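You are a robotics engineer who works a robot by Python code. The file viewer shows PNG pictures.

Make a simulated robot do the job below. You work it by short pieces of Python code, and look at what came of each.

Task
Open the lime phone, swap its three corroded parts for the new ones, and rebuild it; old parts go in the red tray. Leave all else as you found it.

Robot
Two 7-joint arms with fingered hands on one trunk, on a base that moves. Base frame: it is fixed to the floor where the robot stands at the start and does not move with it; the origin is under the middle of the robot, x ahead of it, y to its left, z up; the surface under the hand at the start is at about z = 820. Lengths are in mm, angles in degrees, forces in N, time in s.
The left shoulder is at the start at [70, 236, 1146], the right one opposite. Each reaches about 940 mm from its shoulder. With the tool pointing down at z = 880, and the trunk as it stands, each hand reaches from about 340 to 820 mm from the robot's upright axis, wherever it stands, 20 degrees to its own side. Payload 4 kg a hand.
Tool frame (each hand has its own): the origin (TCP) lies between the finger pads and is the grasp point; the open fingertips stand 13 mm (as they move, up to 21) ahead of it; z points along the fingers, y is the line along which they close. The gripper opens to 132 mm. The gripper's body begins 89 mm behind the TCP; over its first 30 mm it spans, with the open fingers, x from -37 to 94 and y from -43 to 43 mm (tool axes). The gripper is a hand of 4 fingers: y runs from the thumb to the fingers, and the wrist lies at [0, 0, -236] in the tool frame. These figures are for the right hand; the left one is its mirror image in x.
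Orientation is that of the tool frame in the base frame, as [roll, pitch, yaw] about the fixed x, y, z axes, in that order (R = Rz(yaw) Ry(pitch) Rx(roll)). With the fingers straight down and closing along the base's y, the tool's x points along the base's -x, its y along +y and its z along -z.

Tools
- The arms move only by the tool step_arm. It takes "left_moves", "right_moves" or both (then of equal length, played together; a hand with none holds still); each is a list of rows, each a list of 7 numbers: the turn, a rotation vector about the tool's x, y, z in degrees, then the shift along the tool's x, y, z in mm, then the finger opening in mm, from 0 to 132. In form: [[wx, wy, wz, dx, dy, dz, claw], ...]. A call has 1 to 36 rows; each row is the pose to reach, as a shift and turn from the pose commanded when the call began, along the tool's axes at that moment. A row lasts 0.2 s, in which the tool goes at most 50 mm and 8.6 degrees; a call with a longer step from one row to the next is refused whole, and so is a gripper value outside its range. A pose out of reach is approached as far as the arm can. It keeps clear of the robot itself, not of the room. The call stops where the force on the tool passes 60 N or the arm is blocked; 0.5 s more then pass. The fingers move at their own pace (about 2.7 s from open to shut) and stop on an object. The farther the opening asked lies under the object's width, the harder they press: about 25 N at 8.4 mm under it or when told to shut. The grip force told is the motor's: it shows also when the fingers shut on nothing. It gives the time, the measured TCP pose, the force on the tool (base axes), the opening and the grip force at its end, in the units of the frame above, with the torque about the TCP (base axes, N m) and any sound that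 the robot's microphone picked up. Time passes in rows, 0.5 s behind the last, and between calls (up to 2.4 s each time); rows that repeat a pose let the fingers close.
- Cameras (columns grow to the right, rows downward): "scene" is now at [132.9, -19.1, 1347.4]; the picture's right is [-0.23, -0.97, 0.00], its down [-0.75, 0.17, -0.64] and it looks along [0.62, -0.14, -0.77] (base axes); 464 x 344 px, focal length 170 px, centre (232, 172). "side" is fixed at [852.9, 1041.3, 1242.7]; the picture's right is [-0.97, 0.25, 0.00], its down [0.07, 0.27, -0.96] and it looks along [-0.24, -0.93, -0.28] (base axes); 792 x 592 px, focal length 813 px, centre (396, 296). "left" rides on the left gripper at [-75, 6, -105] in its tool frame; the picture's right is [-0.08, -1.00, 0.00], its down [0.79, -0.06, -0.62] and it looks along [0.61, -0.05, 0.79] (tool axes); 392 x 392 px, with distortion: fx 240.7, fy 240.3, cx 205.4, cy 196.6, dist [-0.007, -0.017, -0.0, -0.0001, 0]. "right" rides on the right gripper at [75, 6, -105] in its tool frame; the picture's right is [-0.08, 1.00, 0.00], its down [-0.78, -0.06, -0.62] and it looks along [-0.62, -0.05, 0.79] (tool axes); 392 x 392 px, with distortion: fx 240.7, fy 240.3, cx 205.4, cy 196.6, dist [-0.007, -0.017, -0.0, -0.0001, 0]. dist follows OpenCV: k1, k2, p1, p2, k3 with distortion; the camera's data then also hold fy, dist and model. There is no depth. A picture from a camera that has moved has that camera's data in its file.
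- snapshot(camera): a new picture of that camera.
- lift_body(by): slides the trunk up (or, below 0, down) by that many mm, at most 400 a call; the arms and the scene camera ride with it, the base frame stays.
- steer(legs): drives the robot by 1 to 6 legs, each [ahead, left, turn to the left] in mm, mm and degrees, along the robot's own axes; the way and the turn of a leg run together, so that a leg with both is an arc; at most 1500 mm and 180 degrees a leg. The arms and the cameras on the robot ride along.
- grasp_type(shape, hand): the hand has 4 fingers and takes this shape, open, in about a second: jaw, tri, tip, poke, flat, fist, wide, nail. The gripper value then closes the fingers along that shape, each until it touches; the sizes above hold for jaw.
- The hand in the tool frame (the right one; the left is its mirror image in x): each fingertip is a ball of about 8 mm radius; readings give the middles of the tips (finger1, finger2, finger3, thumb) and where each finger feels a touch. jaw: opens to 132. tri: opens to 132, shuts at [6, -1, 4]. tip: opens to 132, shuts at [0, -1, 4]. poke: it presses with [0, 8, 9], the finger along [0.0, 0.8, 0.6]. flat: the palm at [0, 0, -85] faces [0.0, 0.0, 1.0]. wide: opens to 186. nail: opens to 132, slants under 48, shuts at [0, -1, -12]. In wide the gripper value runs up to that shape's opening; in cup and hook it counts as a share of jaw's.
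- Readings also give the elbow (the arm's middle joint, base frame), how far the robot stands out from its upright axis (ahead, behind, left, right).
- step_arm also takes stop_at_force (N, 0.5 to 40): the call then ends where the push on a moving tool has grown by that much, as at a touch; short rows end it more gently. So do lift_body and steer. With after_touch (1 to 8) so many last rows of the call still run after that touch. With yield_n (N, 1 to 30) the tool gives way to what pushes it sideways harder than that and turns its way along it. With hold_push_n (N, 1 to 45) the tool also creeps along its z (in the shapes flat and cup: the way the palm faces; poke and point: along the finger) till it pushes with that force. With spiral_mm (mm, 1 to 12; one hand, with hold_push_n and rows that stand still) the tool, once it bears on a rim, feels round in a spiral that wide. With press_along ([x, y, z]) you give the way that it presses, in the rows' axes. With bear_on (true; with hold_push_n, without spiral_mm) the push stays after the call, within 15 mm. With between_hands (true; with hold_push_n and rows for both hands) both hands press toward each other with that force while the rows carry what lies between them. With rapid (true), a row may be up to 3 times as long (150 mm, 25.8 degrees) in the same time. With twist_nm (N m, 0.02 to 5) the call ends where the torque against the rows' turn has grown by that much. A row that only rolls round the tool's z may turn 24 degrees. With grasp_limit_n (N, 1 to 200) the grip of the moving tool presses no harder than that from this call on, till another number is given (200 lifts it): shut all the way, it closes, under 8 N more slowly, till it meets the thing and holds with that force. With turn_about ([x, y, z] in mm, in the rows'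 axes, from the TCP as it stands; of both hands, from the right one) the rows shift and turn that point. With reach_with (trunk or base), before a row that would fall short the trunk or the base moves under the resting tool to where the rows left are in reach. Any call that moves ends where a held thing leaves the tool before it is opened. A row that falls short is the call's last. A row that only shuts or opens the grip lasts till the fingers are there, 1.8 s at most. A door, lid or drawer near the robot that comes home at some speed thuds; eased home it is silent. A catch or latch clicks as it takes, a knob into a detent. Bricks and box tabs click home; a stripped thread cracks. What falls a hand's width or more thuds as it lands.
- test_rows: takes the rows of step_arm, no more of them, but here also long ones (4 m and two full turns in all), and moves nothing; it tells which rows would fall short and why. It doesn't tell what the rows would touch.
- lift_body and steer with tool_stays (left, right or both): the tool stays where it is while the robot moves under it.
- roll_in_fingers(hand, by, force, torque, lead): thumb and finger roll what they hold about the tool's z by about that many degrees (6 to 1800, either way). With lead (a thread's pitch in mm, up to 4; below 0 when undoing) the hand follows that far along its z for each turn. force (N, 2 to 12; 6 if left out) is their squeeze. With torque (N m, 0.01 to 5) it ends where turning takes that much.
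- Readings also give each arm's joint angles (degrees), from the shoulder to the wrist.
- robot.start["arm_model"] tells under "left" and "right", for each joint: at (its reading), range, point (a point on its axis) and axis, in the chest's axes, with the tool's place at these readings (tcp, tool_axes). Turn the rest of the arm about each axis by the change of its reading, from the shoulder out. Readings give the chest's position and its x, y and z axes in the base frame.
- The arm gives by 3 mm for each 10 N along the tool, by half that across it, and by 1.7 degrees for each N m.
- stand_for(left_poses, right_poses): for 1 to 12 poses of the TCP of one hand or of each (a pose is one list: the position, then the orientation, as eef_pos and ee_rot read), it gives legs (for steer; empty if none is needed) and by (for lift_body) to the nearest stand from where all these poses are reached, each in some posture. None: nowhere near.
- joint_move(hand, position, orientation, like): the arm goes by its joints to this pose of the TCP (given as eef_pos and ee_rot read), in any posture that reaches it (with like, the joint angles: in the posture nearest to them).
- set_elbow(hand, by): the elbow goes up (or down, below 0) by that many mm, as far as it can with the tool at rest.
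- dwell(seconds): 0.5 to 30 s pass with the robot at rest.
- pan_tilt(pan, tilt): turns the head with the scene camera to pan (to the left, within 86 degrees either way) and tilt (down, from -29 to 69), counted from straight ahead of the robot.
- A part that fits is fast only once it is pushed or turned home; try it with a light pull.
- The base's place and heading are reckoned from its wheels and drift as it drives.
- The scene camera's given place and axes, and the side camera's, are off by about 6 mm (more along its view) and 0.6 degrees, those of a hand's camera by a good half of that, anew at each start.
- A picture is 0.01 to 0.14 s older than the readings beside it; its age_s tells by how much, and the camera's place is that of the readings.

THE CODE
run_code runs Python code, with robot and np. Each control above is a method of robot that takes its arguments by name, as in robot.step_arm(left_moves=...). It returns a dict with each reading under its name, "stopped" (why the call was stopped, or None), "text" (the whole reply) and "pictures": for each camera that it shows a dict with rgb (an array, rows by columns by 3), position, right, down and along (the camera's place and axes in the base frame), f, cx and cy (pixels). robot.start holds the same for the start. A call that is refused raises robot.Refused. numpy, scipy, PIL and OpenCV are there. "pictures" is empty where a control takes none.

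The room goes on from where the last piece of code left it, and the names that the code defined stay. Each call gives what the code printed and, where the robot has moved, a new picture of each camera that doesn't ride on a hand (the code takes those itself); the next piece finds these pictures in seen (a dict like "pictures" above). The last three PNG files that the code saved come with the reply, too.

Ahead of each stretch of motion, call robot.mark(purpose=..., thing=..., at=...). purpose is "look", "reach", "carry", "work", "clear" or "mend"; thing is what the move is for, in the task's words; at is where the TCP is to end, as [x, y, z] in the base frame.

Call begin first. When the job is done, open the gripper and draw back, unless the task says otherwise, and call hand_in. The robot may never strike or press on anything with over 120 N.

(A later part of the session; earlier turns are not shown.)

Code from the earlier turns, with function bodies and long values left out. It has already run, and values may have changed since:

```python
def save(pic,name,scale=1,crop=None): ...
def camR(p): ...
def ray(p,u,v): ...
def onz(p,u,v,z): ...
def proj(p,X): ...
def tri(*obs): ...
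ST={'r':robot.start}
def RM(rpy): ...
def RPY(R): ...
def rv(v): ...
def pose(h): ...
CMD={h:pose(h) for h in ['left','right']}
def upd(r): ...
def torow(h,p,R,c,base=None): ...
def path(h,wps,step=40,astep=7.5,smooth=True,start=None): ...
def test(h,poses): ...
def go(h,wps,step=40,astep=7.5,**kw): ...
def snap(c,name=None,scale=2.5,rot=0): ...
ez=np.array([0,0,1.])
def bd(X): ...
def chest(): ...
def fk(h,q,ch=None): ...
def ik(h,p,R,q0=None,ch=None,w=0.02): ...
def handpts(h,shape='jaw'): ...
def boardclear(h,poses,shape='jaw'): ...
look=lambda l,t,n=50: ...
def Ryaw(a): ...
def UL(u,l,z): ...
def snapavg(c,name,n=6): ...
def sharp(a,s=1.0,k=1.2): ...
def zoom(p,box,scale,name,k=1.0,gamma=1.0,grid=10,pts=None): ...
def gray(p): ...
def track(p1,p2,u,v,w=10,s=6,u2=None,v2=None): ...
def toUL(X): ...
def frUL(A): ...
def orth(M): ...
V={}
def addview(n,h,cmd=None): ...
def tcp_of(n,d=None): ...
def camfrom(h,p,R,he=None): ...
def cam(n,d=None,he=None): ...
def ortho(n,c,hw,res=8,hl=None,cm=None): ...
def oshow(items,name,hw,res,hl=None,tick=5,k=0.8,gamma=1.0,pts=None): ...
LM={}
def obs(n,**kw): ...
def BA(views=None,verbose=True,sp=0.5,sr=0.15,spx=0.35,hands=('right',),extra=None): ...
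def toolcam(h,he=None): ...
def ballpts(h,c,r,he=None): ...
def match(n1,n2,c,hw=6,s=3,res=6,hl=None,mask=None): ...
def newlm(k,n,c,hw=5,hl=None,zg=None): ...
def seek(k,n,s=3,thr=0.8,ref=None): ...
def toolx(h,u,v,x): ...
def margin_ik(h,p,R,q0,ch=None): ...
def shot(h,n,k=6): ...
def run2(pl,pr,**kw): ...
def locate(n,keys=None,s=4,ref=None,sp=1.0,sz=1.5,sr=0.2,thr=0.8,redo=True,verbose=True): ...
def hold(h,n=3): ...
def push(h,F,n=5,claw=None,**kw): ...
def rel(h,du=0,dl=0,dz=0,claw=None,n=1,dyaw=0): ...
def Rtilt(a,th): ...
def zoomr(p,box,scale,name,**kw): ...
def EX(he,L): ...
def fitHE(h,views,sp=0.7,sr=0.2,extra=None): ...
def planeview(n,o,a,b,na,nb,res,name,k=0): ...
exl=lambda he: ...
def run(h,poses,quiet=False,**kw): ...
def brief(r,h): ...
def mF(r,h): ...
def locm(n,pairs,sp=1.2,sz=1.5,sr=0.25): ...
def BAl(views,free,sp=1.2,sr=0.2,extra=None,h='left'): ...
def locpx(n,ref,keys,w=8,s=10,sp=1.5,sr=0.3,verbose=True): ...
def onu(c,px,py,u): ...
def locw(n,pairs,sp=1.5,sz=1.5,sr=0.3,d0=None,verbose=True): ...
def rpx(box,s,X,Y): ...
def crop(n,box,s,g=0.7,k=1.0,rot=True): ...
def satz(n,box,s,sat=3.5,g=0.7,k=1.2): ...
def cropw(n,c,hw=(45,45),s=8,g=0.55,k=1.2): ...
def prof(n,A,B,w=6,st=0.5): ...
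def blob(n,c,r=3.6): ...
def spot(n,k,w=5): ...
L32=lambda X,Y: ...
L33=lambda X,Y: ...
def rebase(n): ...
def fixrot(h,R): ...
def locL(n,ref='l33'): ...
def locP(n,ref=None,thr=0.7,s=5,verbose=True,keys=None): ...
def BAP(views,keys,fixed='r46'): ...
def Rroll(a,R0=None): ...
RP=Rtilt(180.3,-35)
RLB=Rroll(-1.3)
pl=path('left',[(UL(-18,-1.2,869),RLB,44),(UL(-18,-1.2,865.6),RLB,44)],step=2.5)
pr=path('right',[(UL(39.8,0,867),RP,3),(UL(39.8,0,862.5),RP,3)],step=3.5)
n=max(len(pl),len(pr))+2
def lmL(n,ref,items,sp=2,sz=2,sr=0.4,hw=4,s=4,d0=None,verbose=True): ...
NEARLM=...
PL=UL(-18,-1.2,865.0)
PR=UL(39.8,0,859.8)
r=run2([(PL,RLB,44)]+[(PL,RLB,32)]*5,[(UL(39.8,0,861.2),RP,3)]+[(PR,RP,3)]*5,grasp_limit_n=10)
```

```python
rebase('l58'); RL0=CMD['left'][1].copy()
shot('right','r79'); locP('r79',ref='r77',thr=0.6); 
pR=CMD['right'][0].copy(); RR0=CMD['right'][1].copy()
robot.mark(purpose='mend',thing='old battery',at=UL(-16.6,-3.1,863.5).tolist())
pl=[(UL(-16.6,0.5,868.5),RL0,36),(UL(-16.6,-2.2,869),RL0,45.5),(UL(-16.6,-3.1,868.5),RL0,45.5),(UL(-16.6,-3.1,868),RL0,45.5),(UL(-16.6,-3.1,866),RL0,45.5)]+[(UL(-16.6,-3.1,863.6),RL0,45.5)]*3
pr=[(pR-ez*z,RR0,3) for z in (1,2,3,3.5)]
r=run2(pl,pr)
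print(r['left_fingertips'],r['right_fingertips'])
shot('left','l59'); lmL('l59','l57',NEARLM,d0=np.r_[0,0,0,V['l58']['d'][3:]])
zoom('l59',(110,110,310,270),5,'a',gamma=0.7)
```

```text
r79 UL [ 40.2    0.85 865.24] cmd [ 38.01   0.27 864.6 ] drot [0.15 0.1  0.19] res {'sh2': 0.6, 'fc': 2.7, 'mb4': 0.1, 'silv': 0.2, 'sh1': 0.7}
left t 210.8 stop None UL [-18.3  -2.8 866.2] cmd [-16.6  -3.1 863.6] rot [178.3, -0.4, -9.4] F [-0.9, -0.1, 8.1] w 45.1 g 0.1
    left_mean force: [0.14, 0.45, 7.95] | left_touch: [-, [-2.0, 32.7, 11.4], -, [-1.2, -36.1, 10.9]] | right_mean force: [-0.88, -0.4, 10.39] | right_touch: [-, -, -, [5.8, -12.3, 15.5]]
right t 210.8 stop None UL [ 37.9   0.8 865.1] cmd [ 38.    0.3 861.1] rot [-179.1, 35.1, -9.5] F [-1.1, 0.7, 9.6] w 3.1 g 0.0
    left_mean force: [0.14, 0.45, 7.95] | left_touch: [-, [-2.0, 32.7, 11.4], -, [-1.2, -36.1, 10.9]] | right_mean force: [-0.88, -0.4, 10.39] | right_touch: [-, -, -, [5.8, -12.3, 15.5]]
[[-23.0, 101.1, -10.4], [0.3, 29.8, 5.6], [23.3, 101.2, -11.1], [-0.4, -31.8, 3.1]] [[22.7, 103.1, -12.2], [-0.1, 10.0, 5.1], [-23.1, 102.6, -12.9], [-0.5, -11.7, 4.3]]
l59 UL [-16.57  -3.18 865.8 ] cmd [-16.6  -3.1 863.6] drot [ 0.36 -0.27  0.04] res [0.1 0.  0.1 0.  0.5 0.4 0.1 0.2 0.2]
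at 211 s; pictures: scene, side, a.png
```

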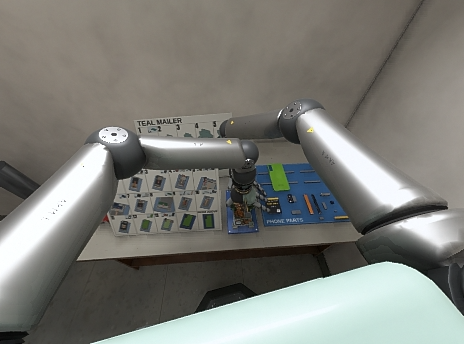

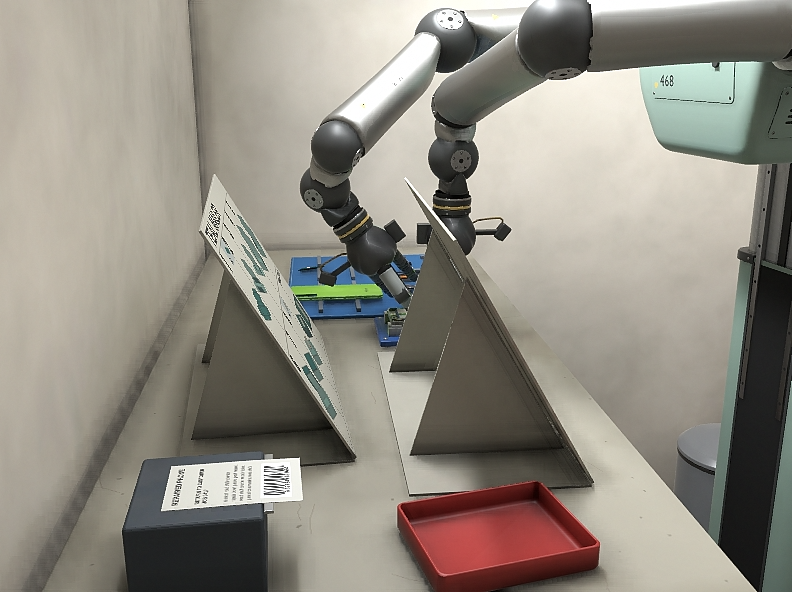

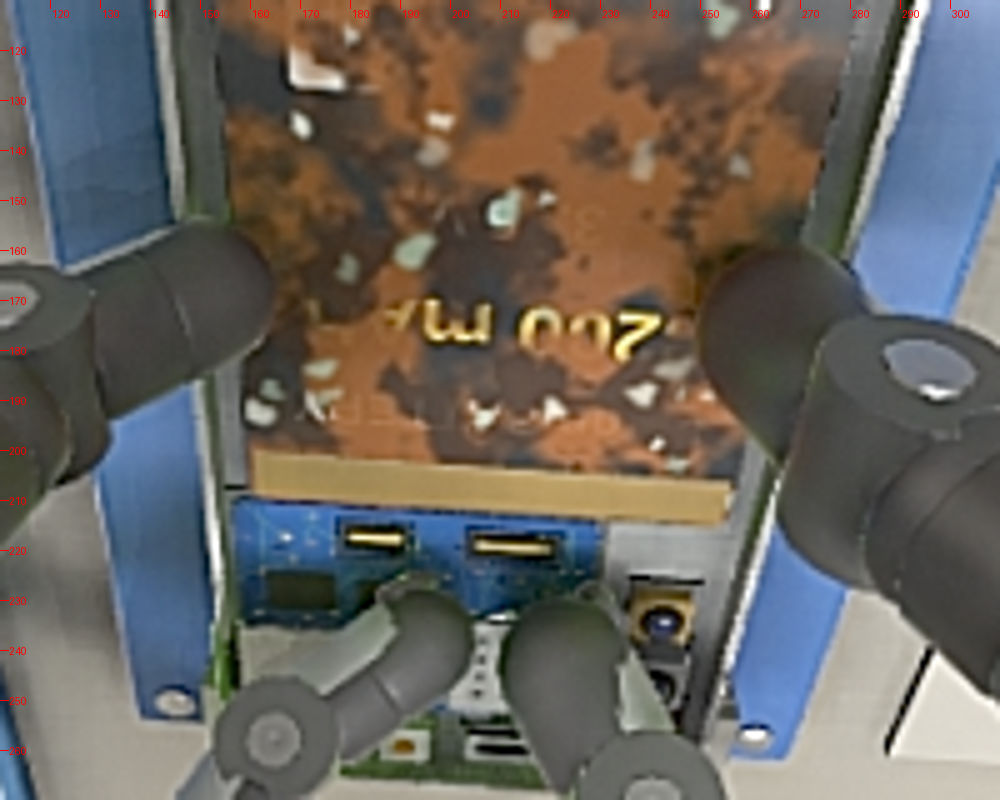

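```python
robot.mark(purpose='reach',thing='old battery',at=UL(-16.6,-3.1,862.6).tolist())
PL=UL(-16.6,-2.8,862.6); PR=CMD['right'][0]-ez*1.5
r=run2([(PL,RL0,45.5)]+[(PL,RL0,36)]*5,[(PR,RR0,3)]*6,grasp_limit_n=7)
print(r['left_fingertips'],r['right_fingertips'])
shot('left','l60'); lmL('l60','l57',NEARLM,d0=np.r_[0,0,0,V['l58']['d'][3:]])
zoom('l60',(110,110,310,270),5,'a',gamma=0.7)
```

```text
left t 212.6 stop None UL [-18.9  -3.  865.3] cmd [-16.6  -2.8 862.6] rot [178.5, -0.5, -9.4] F [-0.2, 0.3, 8.0] w 42.6 g 7.4
    left_mean force: [0.17, 0.49, 8.7] | left_touch: [-, [-2.0, 28.0, 14.2], -, [1.0, -32.0, 13.4]] | right_mean force: [-1.42, -1.13, 13.33] | right_touch: [-, -, -, [5.8, -12.2, 14.4]]
right t 212.6 stop None UL [ 37.8   0.9 864.7] cmd [ 38.    0.3 859.6] rot [-179.1, 35.1, -9.5] F [-1.3, -2.0, 14.3] w 3.4 g 0.1
    left_mean force: [0.17, 0.49, 8.7] | left_touch: [-, [-2.0, 28.0, 14.2], -, [1.0, -32.0, 13.4]] | right_mean force: [-1.42, -1.13, 13.33] | right_touch: [-, -, -, [5.8, -12.2, 14.4]]
[[-22.7, 78.1, 3.5], [0.1, 29.2, 5.0], [23.0, 85.8, 1.4], [-0.5, -30.3, 2.4]] [[22.7, 103.1, -12.2], [-0.1, 10.0, 5.1], [-23.1, 102.6, -12.9], [0.6, -11.1, 3.4]]
l60 UL [-16.57  -2.83 865.28] cmd [-16.6  -2.8 862.6] drot [ 0.31 -0.16  0.03] res [0.3 0.1 0.6 0.3 1.2 2.5 0.2 0.1 0.3]
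at 213 s; pictures: scene, side, a.png
```

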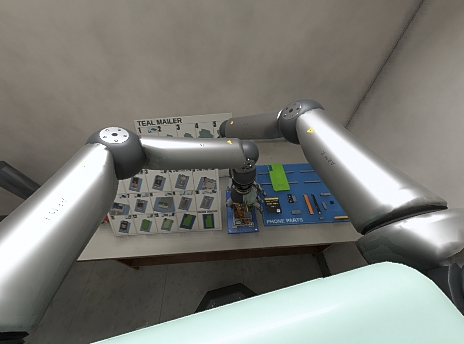

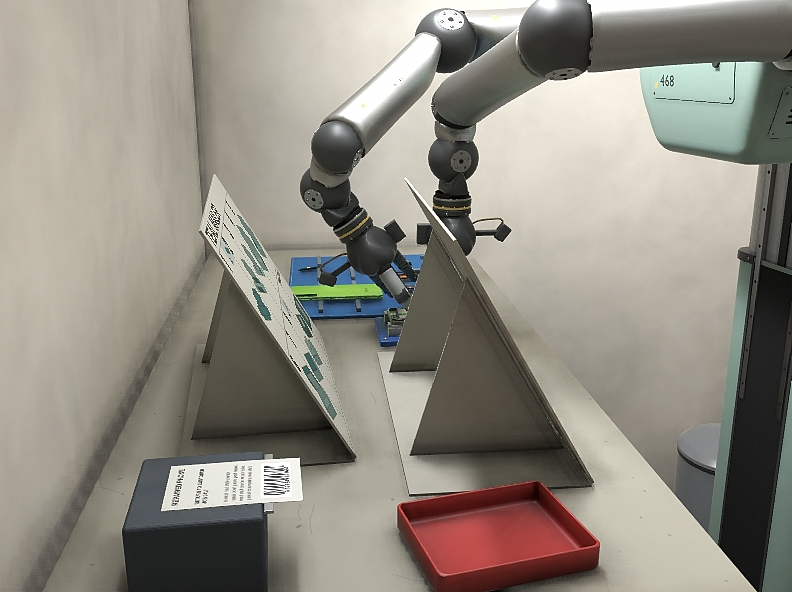

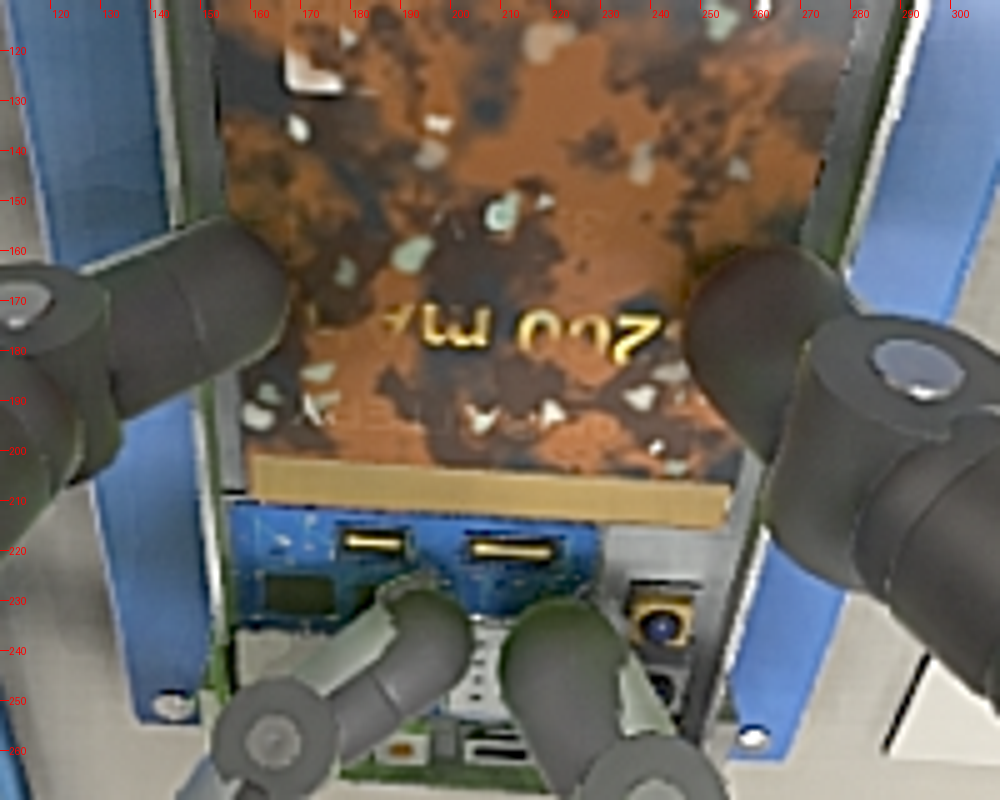

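```python
robot.mark(purpose='work',thing='old battery',at=UL(-16.6,-2.8,872).tolist())
r=run('left',[(UL(-16.6,-2.8,z),RL0,36) for z in (863.8,865,865.8,866.6,867.4,868.2,869.2,870.5)])
print(r['left_fingertips'],r['right_fingertips'])
shot('left','l61'); lmL('l61','l57',NEARLM,d0=np.r_[0,0,0,V['l58']['d'][3:]])
shot('right','r80')
zoom('l61',(110,10,330,270),4,'a',gamma=0.7)
zoomr('r80',(100,100,330,300),4,'b',gamma=0.7)
```

```text
STOPPED; command reset to reading
left t 214.7 stop stopped in row 8 (left hand): the held thing left the tool; the commanded pose is now the measured one UL [-18.3  -2.7 869.1] cmd [-18.3  -2.7 869.1] rot [178.4, -0.4, -9.4] F [-0.1, -0.8, 1.1] w 35.1 g 0.1
    left_touch: [-, -, -, [-4.6, -29.9, 14.3]] | right_touch: [-, -, -, [6.4, -22.9, 11.8]] | stopped in row 8 (left hand): the held thing left the tool; the commanded pose is now the measured one
[[-22.8, 98.3, -7.9], [0.4, 25.7, 5.2], [23.9, 95.5, -6.0], [0.1, -26.7, 2.9]] [[22.7, 103.1, -12.2], [-0.1, 10.0, 5.1], [-23.1, 102.6, -12.9], [-0.3, -16.3, 5.5]]
l61 UL [-16.69  -2.71 868.29] cmd [-18.31  -2.65 869.1 ] drot [0.64 0.02 0.05] res [0.4 0.2 1.2 0.4 0.5 2.4 0.2 0.3]
at 215 s; pictures: scene, side, a.png, b.png
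```

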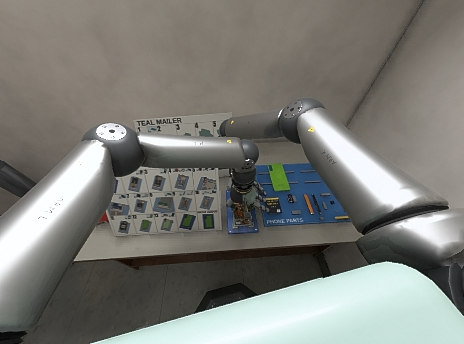

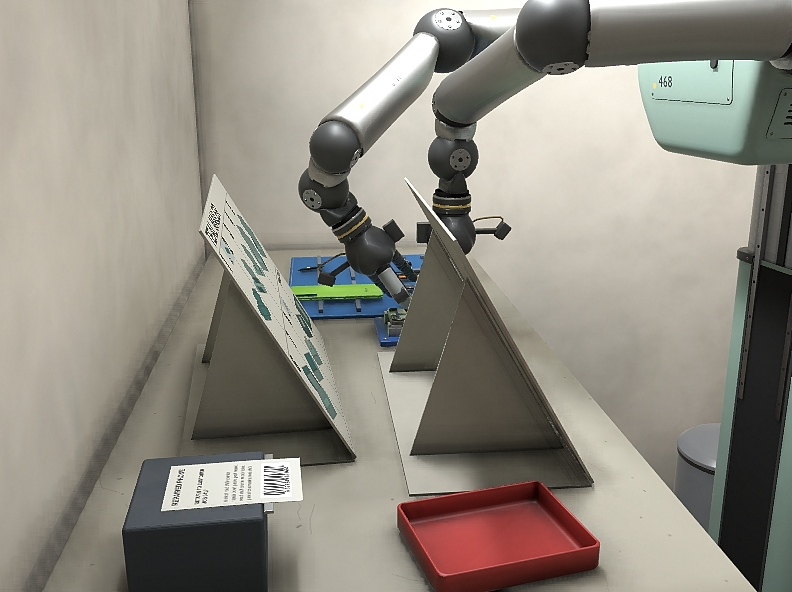

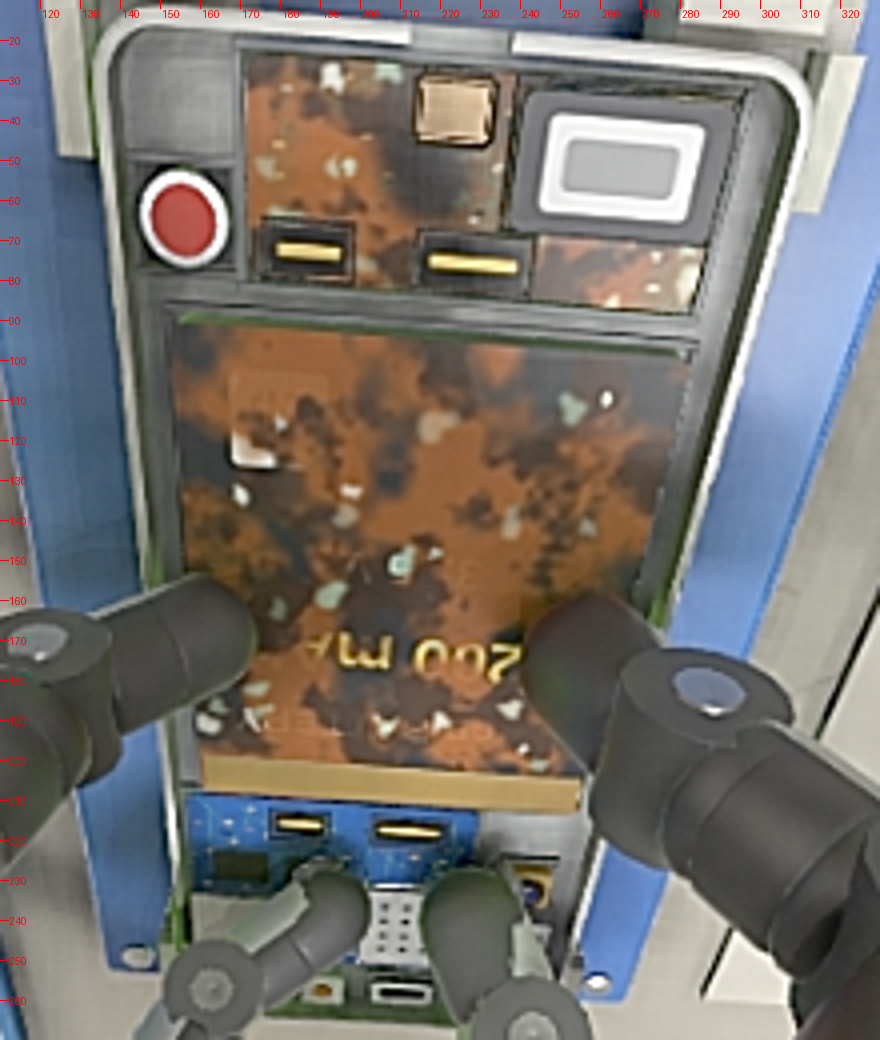

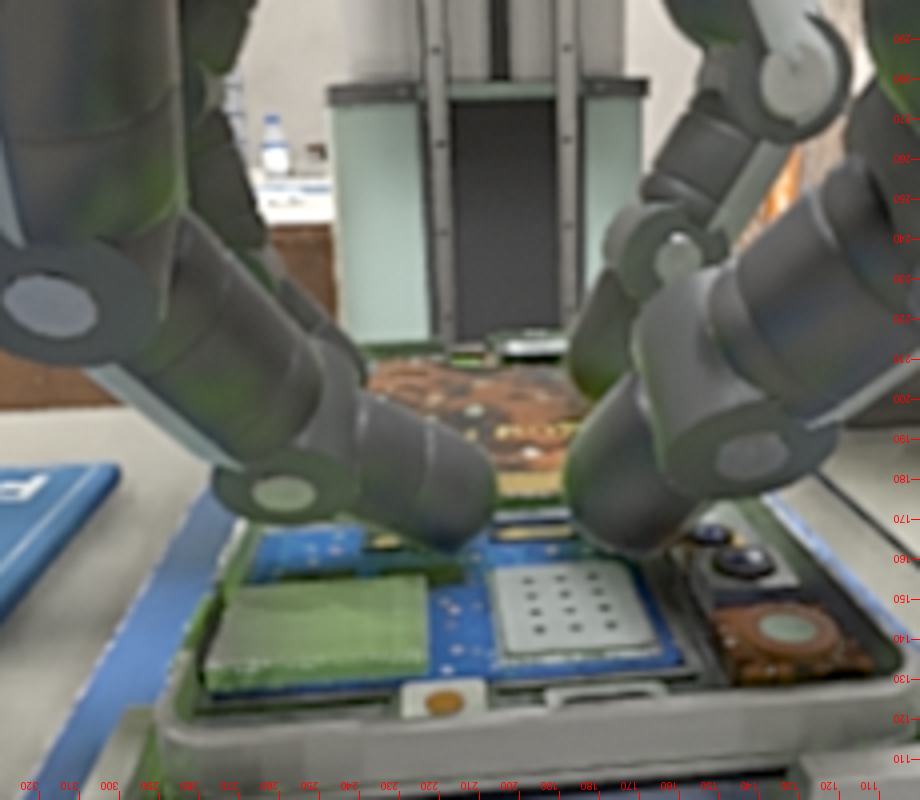

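```python
print(ST['r']['text'])
JIG=[(-76,41,848.3),(-75,-41,848.3),LM['sTL'],LM['sTR']]
for c in [(-25,-1,852.6),(-47,19,852.6),(-38,-21,852.6),(4,-25,852.6),(2,20,852.6),(18,28,852.6),(26,4,850.9),(26,-14,850.9),(38,-23,850.7),(-72,17,853.5),(-62,3,850.9),(-64,-29,851.3),(-81,34,853.6),(-81,-34,853.6),(39,26,852.5)]+JIG:
    c2,m=match('l57','l61',np.array(c,float),4,3); print(c,(c2-c).round(2),round(m,2))
oshow([('l57',(-10,0,852.6)),('l61',(-10,0,852.6))],'a',80,6,hl=48,tick=5,gamma=0.7)
zoom('l61',(190,205,270,280),10,'b',gamma=0.7)
```

```text
t: 214.7
left_eef_pos: [446.5, -135.0, 869.1]
left_ee_rot: [178.4, -0.4, -9.4]
left_contact_force: [-0.1, -0.8, 1.1]
left_moment: [0.04, 0.01, 0.01]
left_width: 35.1
left_gripper_force: 0.1
left_shape: tip
left_fingertips: [[-22.8, 98.3, -7.9], [0.4, 25.7, 5.2], [23.9, 95.5, -6.0], [0.1, -26.7, 2.9]]
left_touch: [-, -, -, [-4.6, -29.9, 14.3]]
left_joint angles: [89.7, -11.2, -110.5, 79.4, -68.1, 3.0, 81.9]
left_elbow: [403.1, 140.2, 1279.1]
right_eef_pos: [504.4, -142.4, 865.3]
right_ee_rot: [-179.1, 35.3, -9.3]
right_contact_force: [0.1, -1.4, 2.2]
right_moment: [0.0, -0.05, 0.02]
right_width: 3.0
right_gripper_force: 0.1
right_shape: tip
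right_fingertips: [[22.7, 103.1, -12.2], [-0.1, 10.0, 5.1], [-23.1, 102.6, -12.9], [-0.3, -16.3, 5.5]]
right_touch: [-, -, -, [6.4, -22.9, 11.8]]
right_joint angles: [91.2, 5.7, -137.1, 54.6, -71.7, 57.4, -127.7]
right_elbow: [419.7, -250.8, 1279.5]
left joints allow a turn about the tool's z of: [150.0, -30.0]
trunk travel left (down, up): [-772.0, 168.0]
robot x, y, heading: [-0.9, -0.1, -0.1]
stands out: [705.0, 288.0, 302.0, 333.0]
chest position: [6.5, -0.5, 1291.2]
chest axes: [[1.0, 0.0, -0.0044], [0.0, 1.0, 0.001], [0.0044, -0.001, 1.0]]
head pan, tilt: [-13.0, 50.2]
stopped in row 8 (left hand): the held thing left the tool; the commanded pose is now the measured one
(-25, -1, 852.6) [0.26 0.31 0.  ] 0.99
(-47, 19, 852.6) [0.14 0.42 0.  ] 0.99
(-38, -21, 852.6) [0.26 0.17 0.  ] 0.99
(4, -25, 852.6) [0.47 0.32 0.  ] 0.99
(2, 20, 852.6) [0.45 0.4  0.  ] 0.78
(18, 28, 852.6) [0.34 0.26 0.  ] 0.84
(26, 4, 850.9) [0.45 3.   0.  ] 0.9
(26, -14, 850.9) [0.44 0.9  0.  ] 0.93
(38, -23, 850.7) [0.67 0.29 0.  ] 0.99
(-72, 17, 853.5) [ 0.   -1.04  0.  ] 0.99
(-62, 3, 850.9) [ 0.08 -0.21  0.  ] 0.96
(-64, -29, 851.3) [0.12 0.13 0.  ] 0.98
(-81, 34, 853.6) [-0.34  0.2   0.  ] 0.9
(-81, -34, 853.6) [0.02 0.06 0.  ] 0.91
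(39, 26, 852.5) [0.56 0.71 0.  ] 0.69
(-76, 41, 848.3) [-1.88  0.19  0.  ] 0.75
(-75, -41, 848.3) [ 0.55 -0.06  0.  ] 0.7
[ 89.26  53.75 831.83] [ 0.05 -0.22  0.  ] 0.96
[ 90.1  -51.39 831.83] [ 0.11 -0.28  0.  ] 0.96
at 215 s; pictures: a.png, b.png
```

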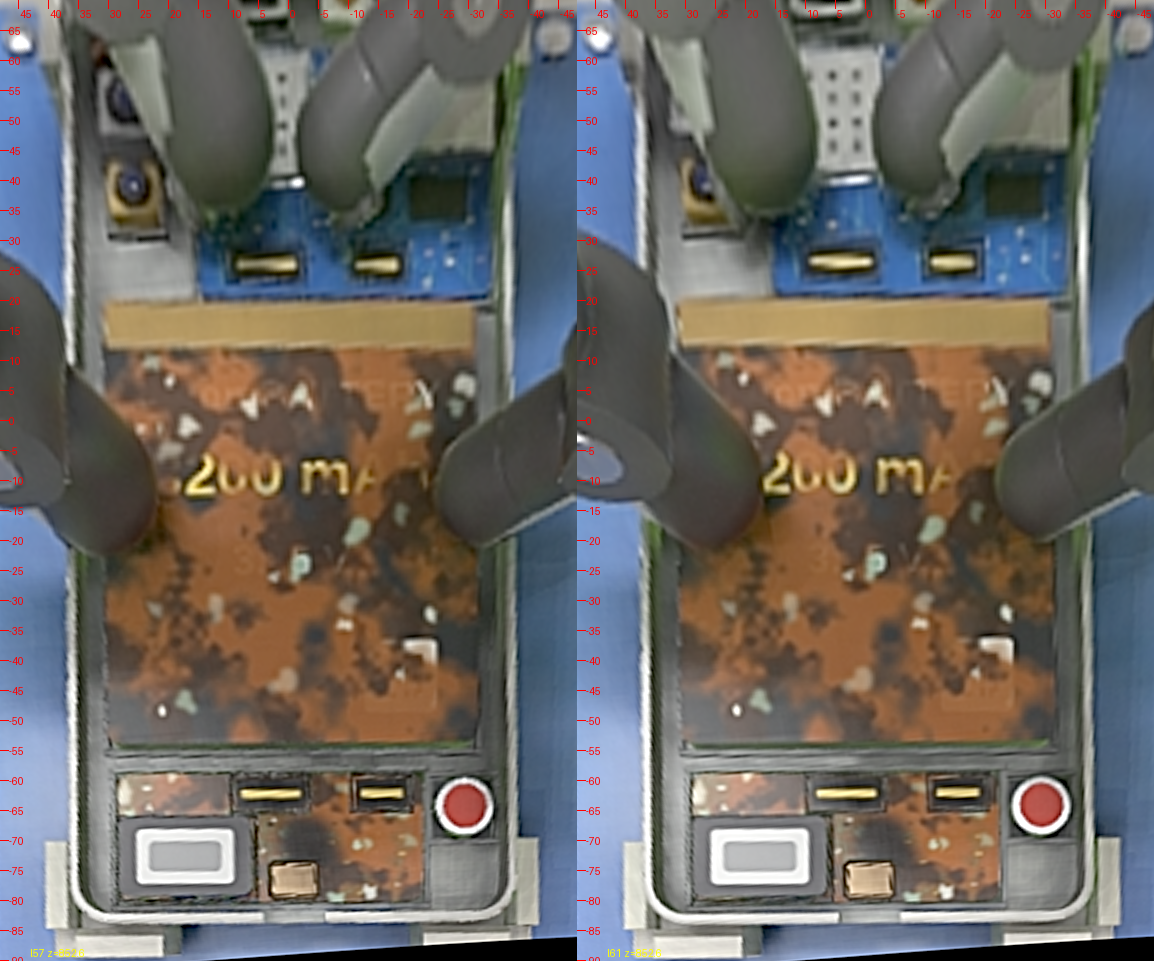

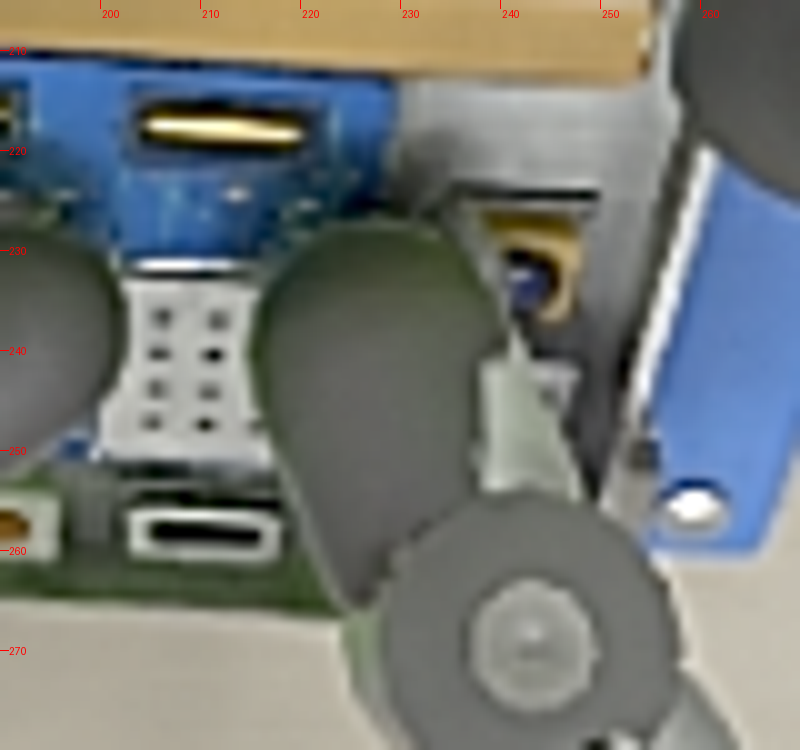

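```python
rebase('l61'); CMD['left']=(CMD['left'][0]-ez*0.6,CMD['left'][1])
locP('r80',ref='r77',thr=0.6)
pR=CMD['right'][0].copy(); print(toUL(pR))
RP2=Rroll(2,RP)
robot.mark(purpose='mend',thing='old battery',at=UL(-44,-3.0,862.6).tolist())
pl=[(UL(-17,-3,871),RL0,40),(UL(-27,-3,872),RL0,45),(UL(-39,-3,871),RL0,45),(UL(-44,-3,869),RL0,45),(UL(-44,-3,867),RL0,45),(UL(-44,-3,865),RL0,45)]+[(UL(-44,-3,862.6),RL0,45)]*3
u0,l0,z0=toUL(pR)
pr=[(UL(u0,l0-1,z0+2.5),RP,6),(UL(u0,-5,z0+3.5),RP2,14),(UL(u0,-8.5,z0+3),RP2,16),(UL(u0,-8.5,z0+1),RP2,16),(UL(u0,-8.5,z0-1),RP2,16),(UL(u0,-8.5,z0-3),RP2,16)]+[(UL(u0,-8.5,z0-5),RP2,16)]*3
r=run2(pl,pr)
print(r['left_fingertips'],r['right_fingertips'])
FARLM=[(-64.3,-29.3,851.3),(-81,-34,853.6),(-81,34,853.6),(-62,-15.5,850.9),(-62,3,850.9),LM['sTL'],LM['sTR'],(-25,-1,852.6),(-47,19,852.6),(4,-25,852.6)]
shot('left','l62'); lmL('l62','l57',FARLM,d0=np.r_[0,0,0,V['l58']['d'][3:]])
zoom('l62',(110,60,330,310),4,'a',gamma=0.7)
```

```text
r80 UL [ 40.17   0.71 862.78] cmd [ 38.01   0.27 859.6 ] drot [-0.11 -0.07 -0.18] res {'sh1': 1.0, 'fc': 0.6}
[ 38.01   0.27 859.6 ]
left t 217.2 stop None UL [-46.1  -3.4 866.2] cmd [-44.   -3.  862.6] rot [178.4, -0.5, -9.4] F [-0.1, -0.2, 8.4] w 45.9 g 0.1
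    left_mean force: [-0.03, 0.03, 8.28] | left_touch: [-, [-0.8, 32.1, 12.5], -, [0.8, -36.3, 10.5]] | right_mean force: [-0.38, -1.41, 12.86] | right_touch: [-, [4.7, 14.0, 13.4], -, [6.1, -20.3, 14.6]]
right t 217.2 stop None UL [ 38.   -8.6 864.2] cmd [ 38.   -8.5 854.6] rot [-177.2, 35.1, -8.4] F [-0.3, -2.1, 13.2] w 16.8 g 0.1
    left_mean force: [-0.03, 0.03, 8.28] | left_touch: [-, [-0.8, 32.1, 12.5], -, [0.8, -36.3, 10.5]] | right_mean force: [-0.38, -1.41, 12.86] | right_touch: [-, [4.7, 14.0, 13.4], -, [6.1, -20.3, 14.6]]
[[-23.7, 99.6, -10.7], [0.2, 29.6, 4.9], [23.0, 102.3, -12.1], [0.5, -31.9, 2.8]] [[22.7, 103.1, -12.2], [0.0, 14.9, 5.4], [-23.1, 102.6, -12.9], [1.1, -17.7, 2.7]]
l62 UL [-44.3   -3.26 865.88] cmd [-44.   -3.  862.6] drot [ 0.39 -0.12  0.3 ] res [0.2 0.2 0.4 0.4 1.2 0.  0.1 0.1]
at 217 s; pictures: scene, side, a.png
```

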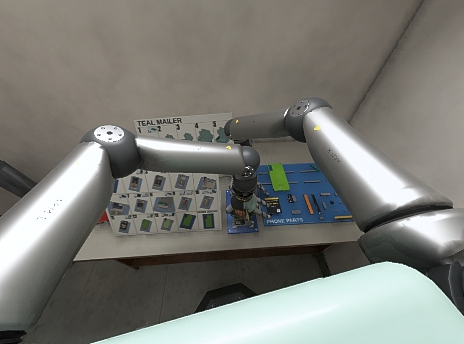

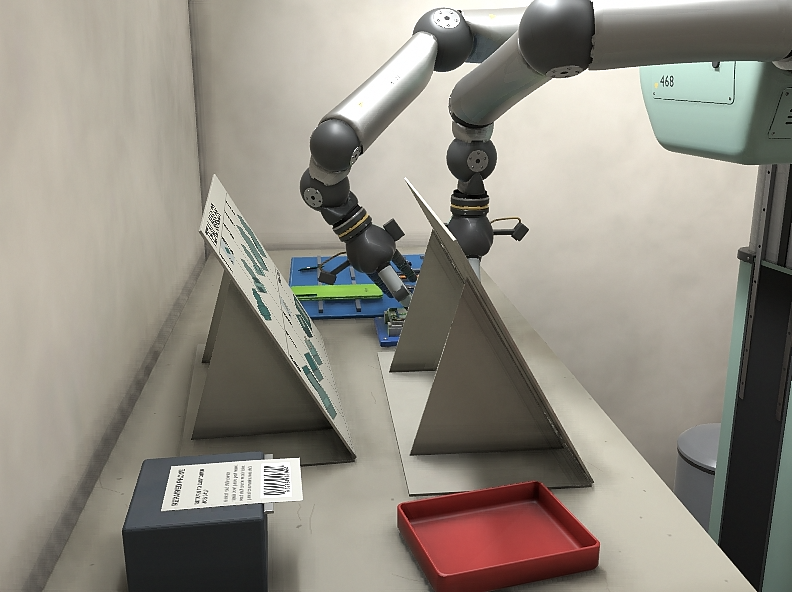

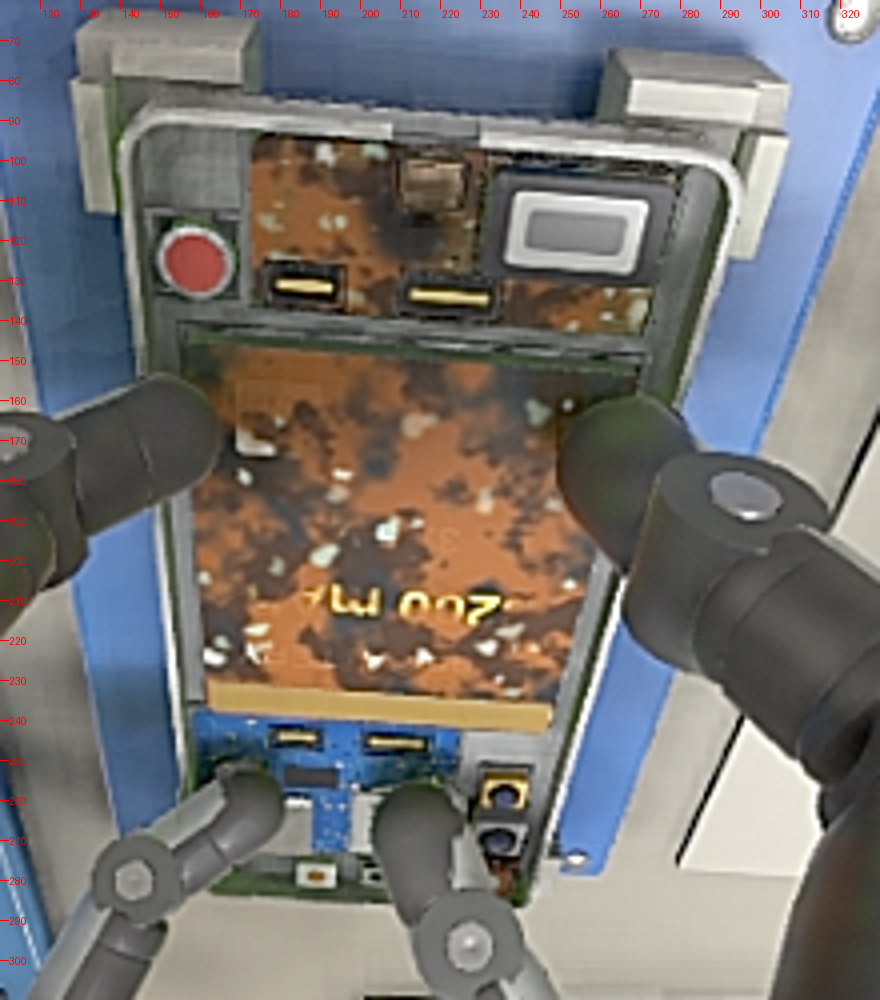

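```python
CMD['right']=(CMD['right'][0]+ez*5.2,CMD['right'][1])
robot.mark(purpose='work',thing='old battery',at=UL(-44,-4.5,868).tolist())
PL=UL(-44,-3,862.0); PR=CMD['right'][0]-ez*1.0
r=run2([(PL,RL0,45)]+[(PL,RL0,36)]*4,[(PR,RP2,16)]*5,grasp_limit_n=7.5)
if not r['stopped'] and r['left_width']>40:
    r=run('left',[(UL(-44,l,z),RL0,36) for l,z in ((-4,862.5),(-5,863.3),(-5.5,864.3),(-5.5,865.2),(-5.5,866),(-5.5,866.8),(-5.5,867.4))])
print(r['left_fingertips'],r['right_fingertips'])
shot('left','l63'); lmL('l63','l62',FARLM[:7],d0=np.r_[0,0,0,V['l62']['d'][3:]])
for c in [(-25,-1,852.6),(-40,10,852.6),(-30,-15,852.6),(4,-25,852.6),(2,20,852.6)]:
    c2,m=match('l62','l63',np.array(c,float),4,3); print(c,(c2-c).round(2),round(m,2))
zoom('l63',(110,60,330,310),4,'a',gamma=0.7)
```

```text
left t 218.8 stop None UL [-46.1  -2.9 865.9] cmd [-44.  -3. 862.] rot [178.4, -0.7, -9.3] F [0.4, 0.1, 8.7] w 42.7 g 7.6
    left_mean force: [0.0, 0.76, 7.9] | left_touch: [-, [-0.6, 28.9, 13.6], -, [0.2, -30.9, 13.0]] | right_mean force: [-0.67, -2.32, 16.86] | right_touch: [-, [4.2, 14.0, 13.7], -, [6.2, -21.1, 15.4]]
right t 218.8 stop None UL [ 38.9  -8.2 865.5] cmd [ 38.   -8.5 858.8] rot [-177.3, 35.1, -8.4] F [-1.1, -1.8, 16.3] w 14.4 g 0.1
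    left_mean force: [0.0, 0.76, 7.9] | left_touch: [-, [-0.6, 28.9, 13.6], -, [0.2, -30.9, 13.0]] | right_mean force: [-0.67, -2.32, 16.86] | right_touch: [-, [4.2, 14.0, 13.7], -, [6.2, -21.1, 15.4]]
left t 220.6 stop None UL [-47.1  -4.1 865. ] cmd [-44.   -5.5 867.4] rot [178.6, -0.5, -9.3] F [1.9, 1.9, -1.6] w 42.0 g 7.3
    left_touch: [-, [-1.1, 28.6, 13.5], -, [1.4, -33.4, 12.1]] | right_touch: [-, [4.9, 15.3, 13.5], -, -]
[[-23.9, 84.7, 1.8], [0.2, 28.1, 5.2], [22.3, 80.9, 3.4], [0.3, -30.5, 3.2]] [[22.7, 103.1, -12.2], [-0.9, 16.1, 4.8], [-23.1, 102.6, -12.9], [0.6, -17.7, 3.1]]
l63 UL [-44.38  -3.56 865.91] cmd [-44.   -5.5 867.4] drot [ 0.27 -0.17  0.36] res [0.1 0.1 0.3 0.1 1.  0.1]
(-25, -1, 852.6) [0.03 0.15 0.  ] 1.0
(-40, 10, 852.6) [-0.05  0.16  0.  ] 1.0
(-30, -15, 852.6) [0.1  0.15 0.  ] 1.0
(4, -25, 852.6) [0.3  0.18 0.  ] 0.99
(2, 20, 852.6) [-0.02  0.21  0.  ] 1.0
at 221 s; pictures: scene, side, a.png
```

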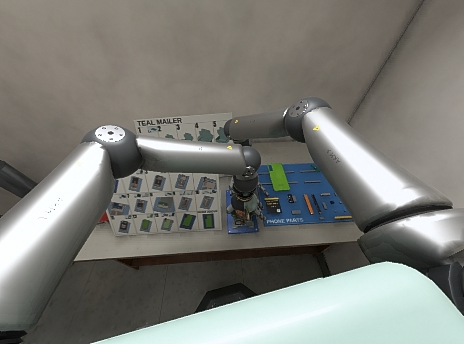

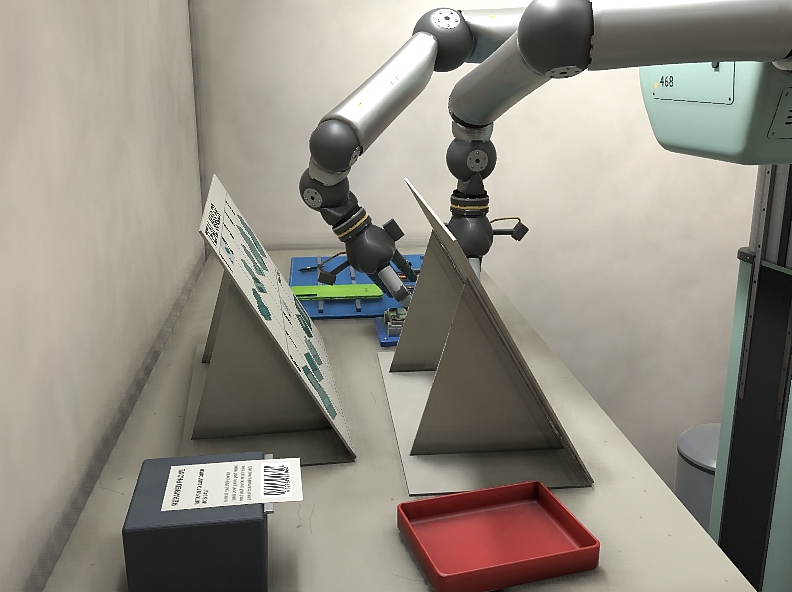

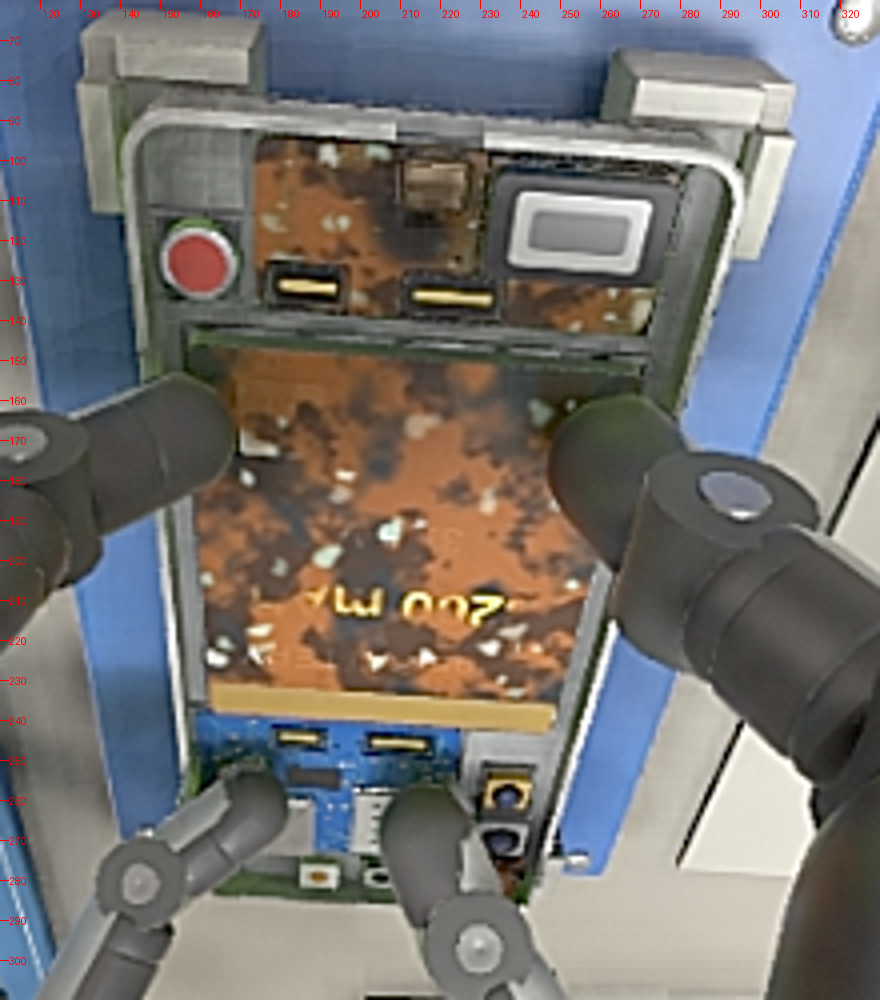

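```python
print(r['right_contact_force'],r['right_width'])
robot.mark(purpose='work',thing='old battery',at=UL(-44,-7,869).tolist())
r=run('left',[(UL(-44,l,z),RL0,36) for l,z in ((-6.5,867.6),(-7.3,868.0),(-7.5,868.6),(-7.5,868.6),(-7.5,868.6))])
print(r['left_fingertips'],r['right_fingertips'])
shot('left','l64'); lmL('l64','l62',FARLM[:7],d0=np.r_[0,0,0,V['l62']['d'][3:]])
for c in [(-25,-1,852.6),(-40,10,852.6),(-30,-15,852.6),(4,-25,852.6),(2,20,852.6)]:
    c2,m=match('l62','l64',np.array(c,float),4,3); print(c,(c2-c).round(2),round(m,2))
zoom('l64',(110,60,330,310),4,'a',gamma=0.7)
```

```text
[-1.5, -2.6, 17.3] 17.2
left t 221.7 stop None UL [-47.7  -6.1 867.5] cmd [-44.   -7.5 868.6] rot [178.3, -0.5, -9.4] F [1.4, 2.0, -1.5] w 42.1 g 7.9
    left_mean force: [1.18, 2.04, -0.7] | left_touch: [-, [-1.4, 27.1, 14.1], -, [2.2, -33.0, 13.8]] | right_mean force: [-1.25, -1.69, 16.62] | right_touch: [-, [5.0, 15.2, 14.4], -, -] | heard: pop
[[-23.9, 84.7, 1.8], [0.2, 28.1, 5.2], [22.3, 80.9, 3.4], [0.0, -30.6, 4.5]] [[22.7, 103.1, -12.2], [-0.9, 16.1, 4.8], [-23.1, 102.6, -12.9], [0.6, -17.7, 3.1]]
l64 UL [-44.87  -5.54 867.66] cmd [-44.   -7.5 868.6] drot [ 0.2  -0.13  0.3 ] res [0.1 0.2 0.5 0.3 1.2 0.2]
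(-25, -1, 852.6) [ 0.65 -1.31  0.  ] 1.0
(-40, 10, 852.6) [ 0.39 -1.14  0.  ] 1.0
(-30, -15, 852.6) [ 0.72 -1.42  0.  ] 0.99
(4, -25, 852.6) [ 1.11 -1.51  0.  ] 0.99
(2, 20, 852.6) [ 0.55 -1.07  0.  ] 0.99
at 222 s; pictures: scene, side, a.png
```

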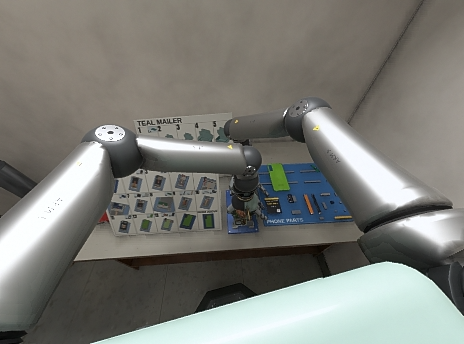

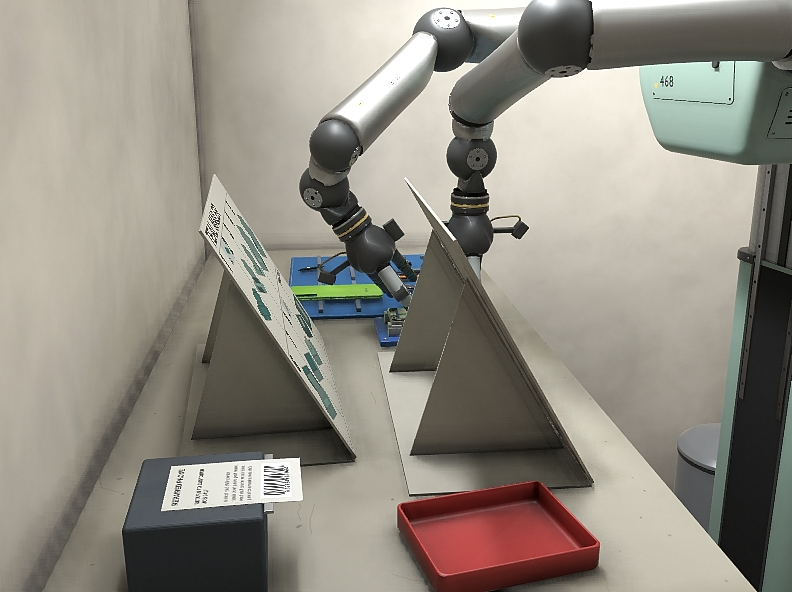

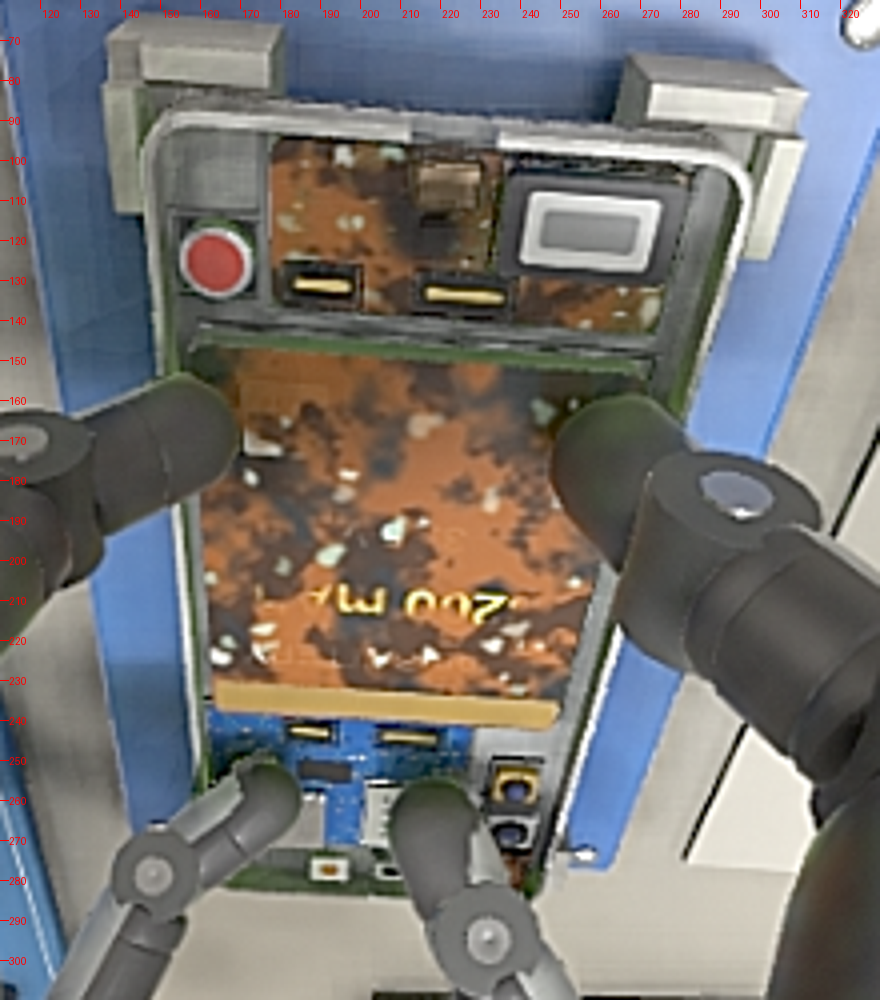

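```python
robot.mark(purpose='carry',thing='old battery',at=UL(-45,-4,880).tolist())
r=run('left',[(UL(u,l,z),RL0,36) for u,l,z in ((-44.5,-5,869.5),(-44.8,-4,871.5),(-45,-4,874.5),(-45,-4,878),(-45,-4,880),(-45,-4,880),(-45,-4,880))])
print(r['left_fingertips'],r['right_fingertips'])
shot('left','l65'); lmL('l65','l62',FARLM[:7],d0=np.r_[0,0,0,V['l62']['d'][3:]])
shot('right','r81')
for px in [(207.5,192),(192,198),(215.5,166),(179,224),(231,222)]:
    print(px,track(V['l64'],V['l65'],*px,w=6,s=14))
zoom('l65',(110,60,330,310),4,'a',gamma=0.7)
zoomr('r81',(100,100,330,300),4,'b',gamma=0.7)
```

```text
left t 224.2 stop None UL [-48.4  -3.  879.8] cmd [-45.  -4. 880.] rot [178.2, -0.4, -9.5] F [0.3, -0.1, -0.5] w 42.1 g 7.5
    left_mean force: [0.01, 0.12, -0.75] | left_touch: [-, [-0.8, 28.4, 14.2], -, [2.2, -35.1, 14.1]] | right_mean force: [-0.49, -1.31, 17.89] | right_touch: [-, [4.8, 15.4, 15.0], -, -]
[[-23.9, 84.7, 1.8], [0.2, 28.1, 5.2], [22.3, 80.9, 3.4], [-0.1, -30.8, 3.0]] [[22.7, 103.1, -12.2], [0.0, 15.7, 5.9], [-23.1, 102.6, -12.9], [0.6, -17.7, 3.1]]
l65 UL [-44.99  -2.09 879.21] cmd [-45.  -4. 880.] drot [-1.31 -0.44  0.06] res [0.4 0.2 0.4 0.2 0.9 0.5 0.9]
(207.5, 192) (array([207.25, 192.  ]), 0.9984975457191467)
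(192, 198) (array([191.75, 197.88]), 0.9988542199134827)
(215.5, 166) (array([215.38, 166.  ]), 0.9988628029823303)
(179, 224) (array([178.75, 223.88]), 0.9964105486869812)
(231, 222) (array([230.75, 222.  ]), 0.9985285997390747)
at 224 s; pictures: scene, side, a.png, b.png
```

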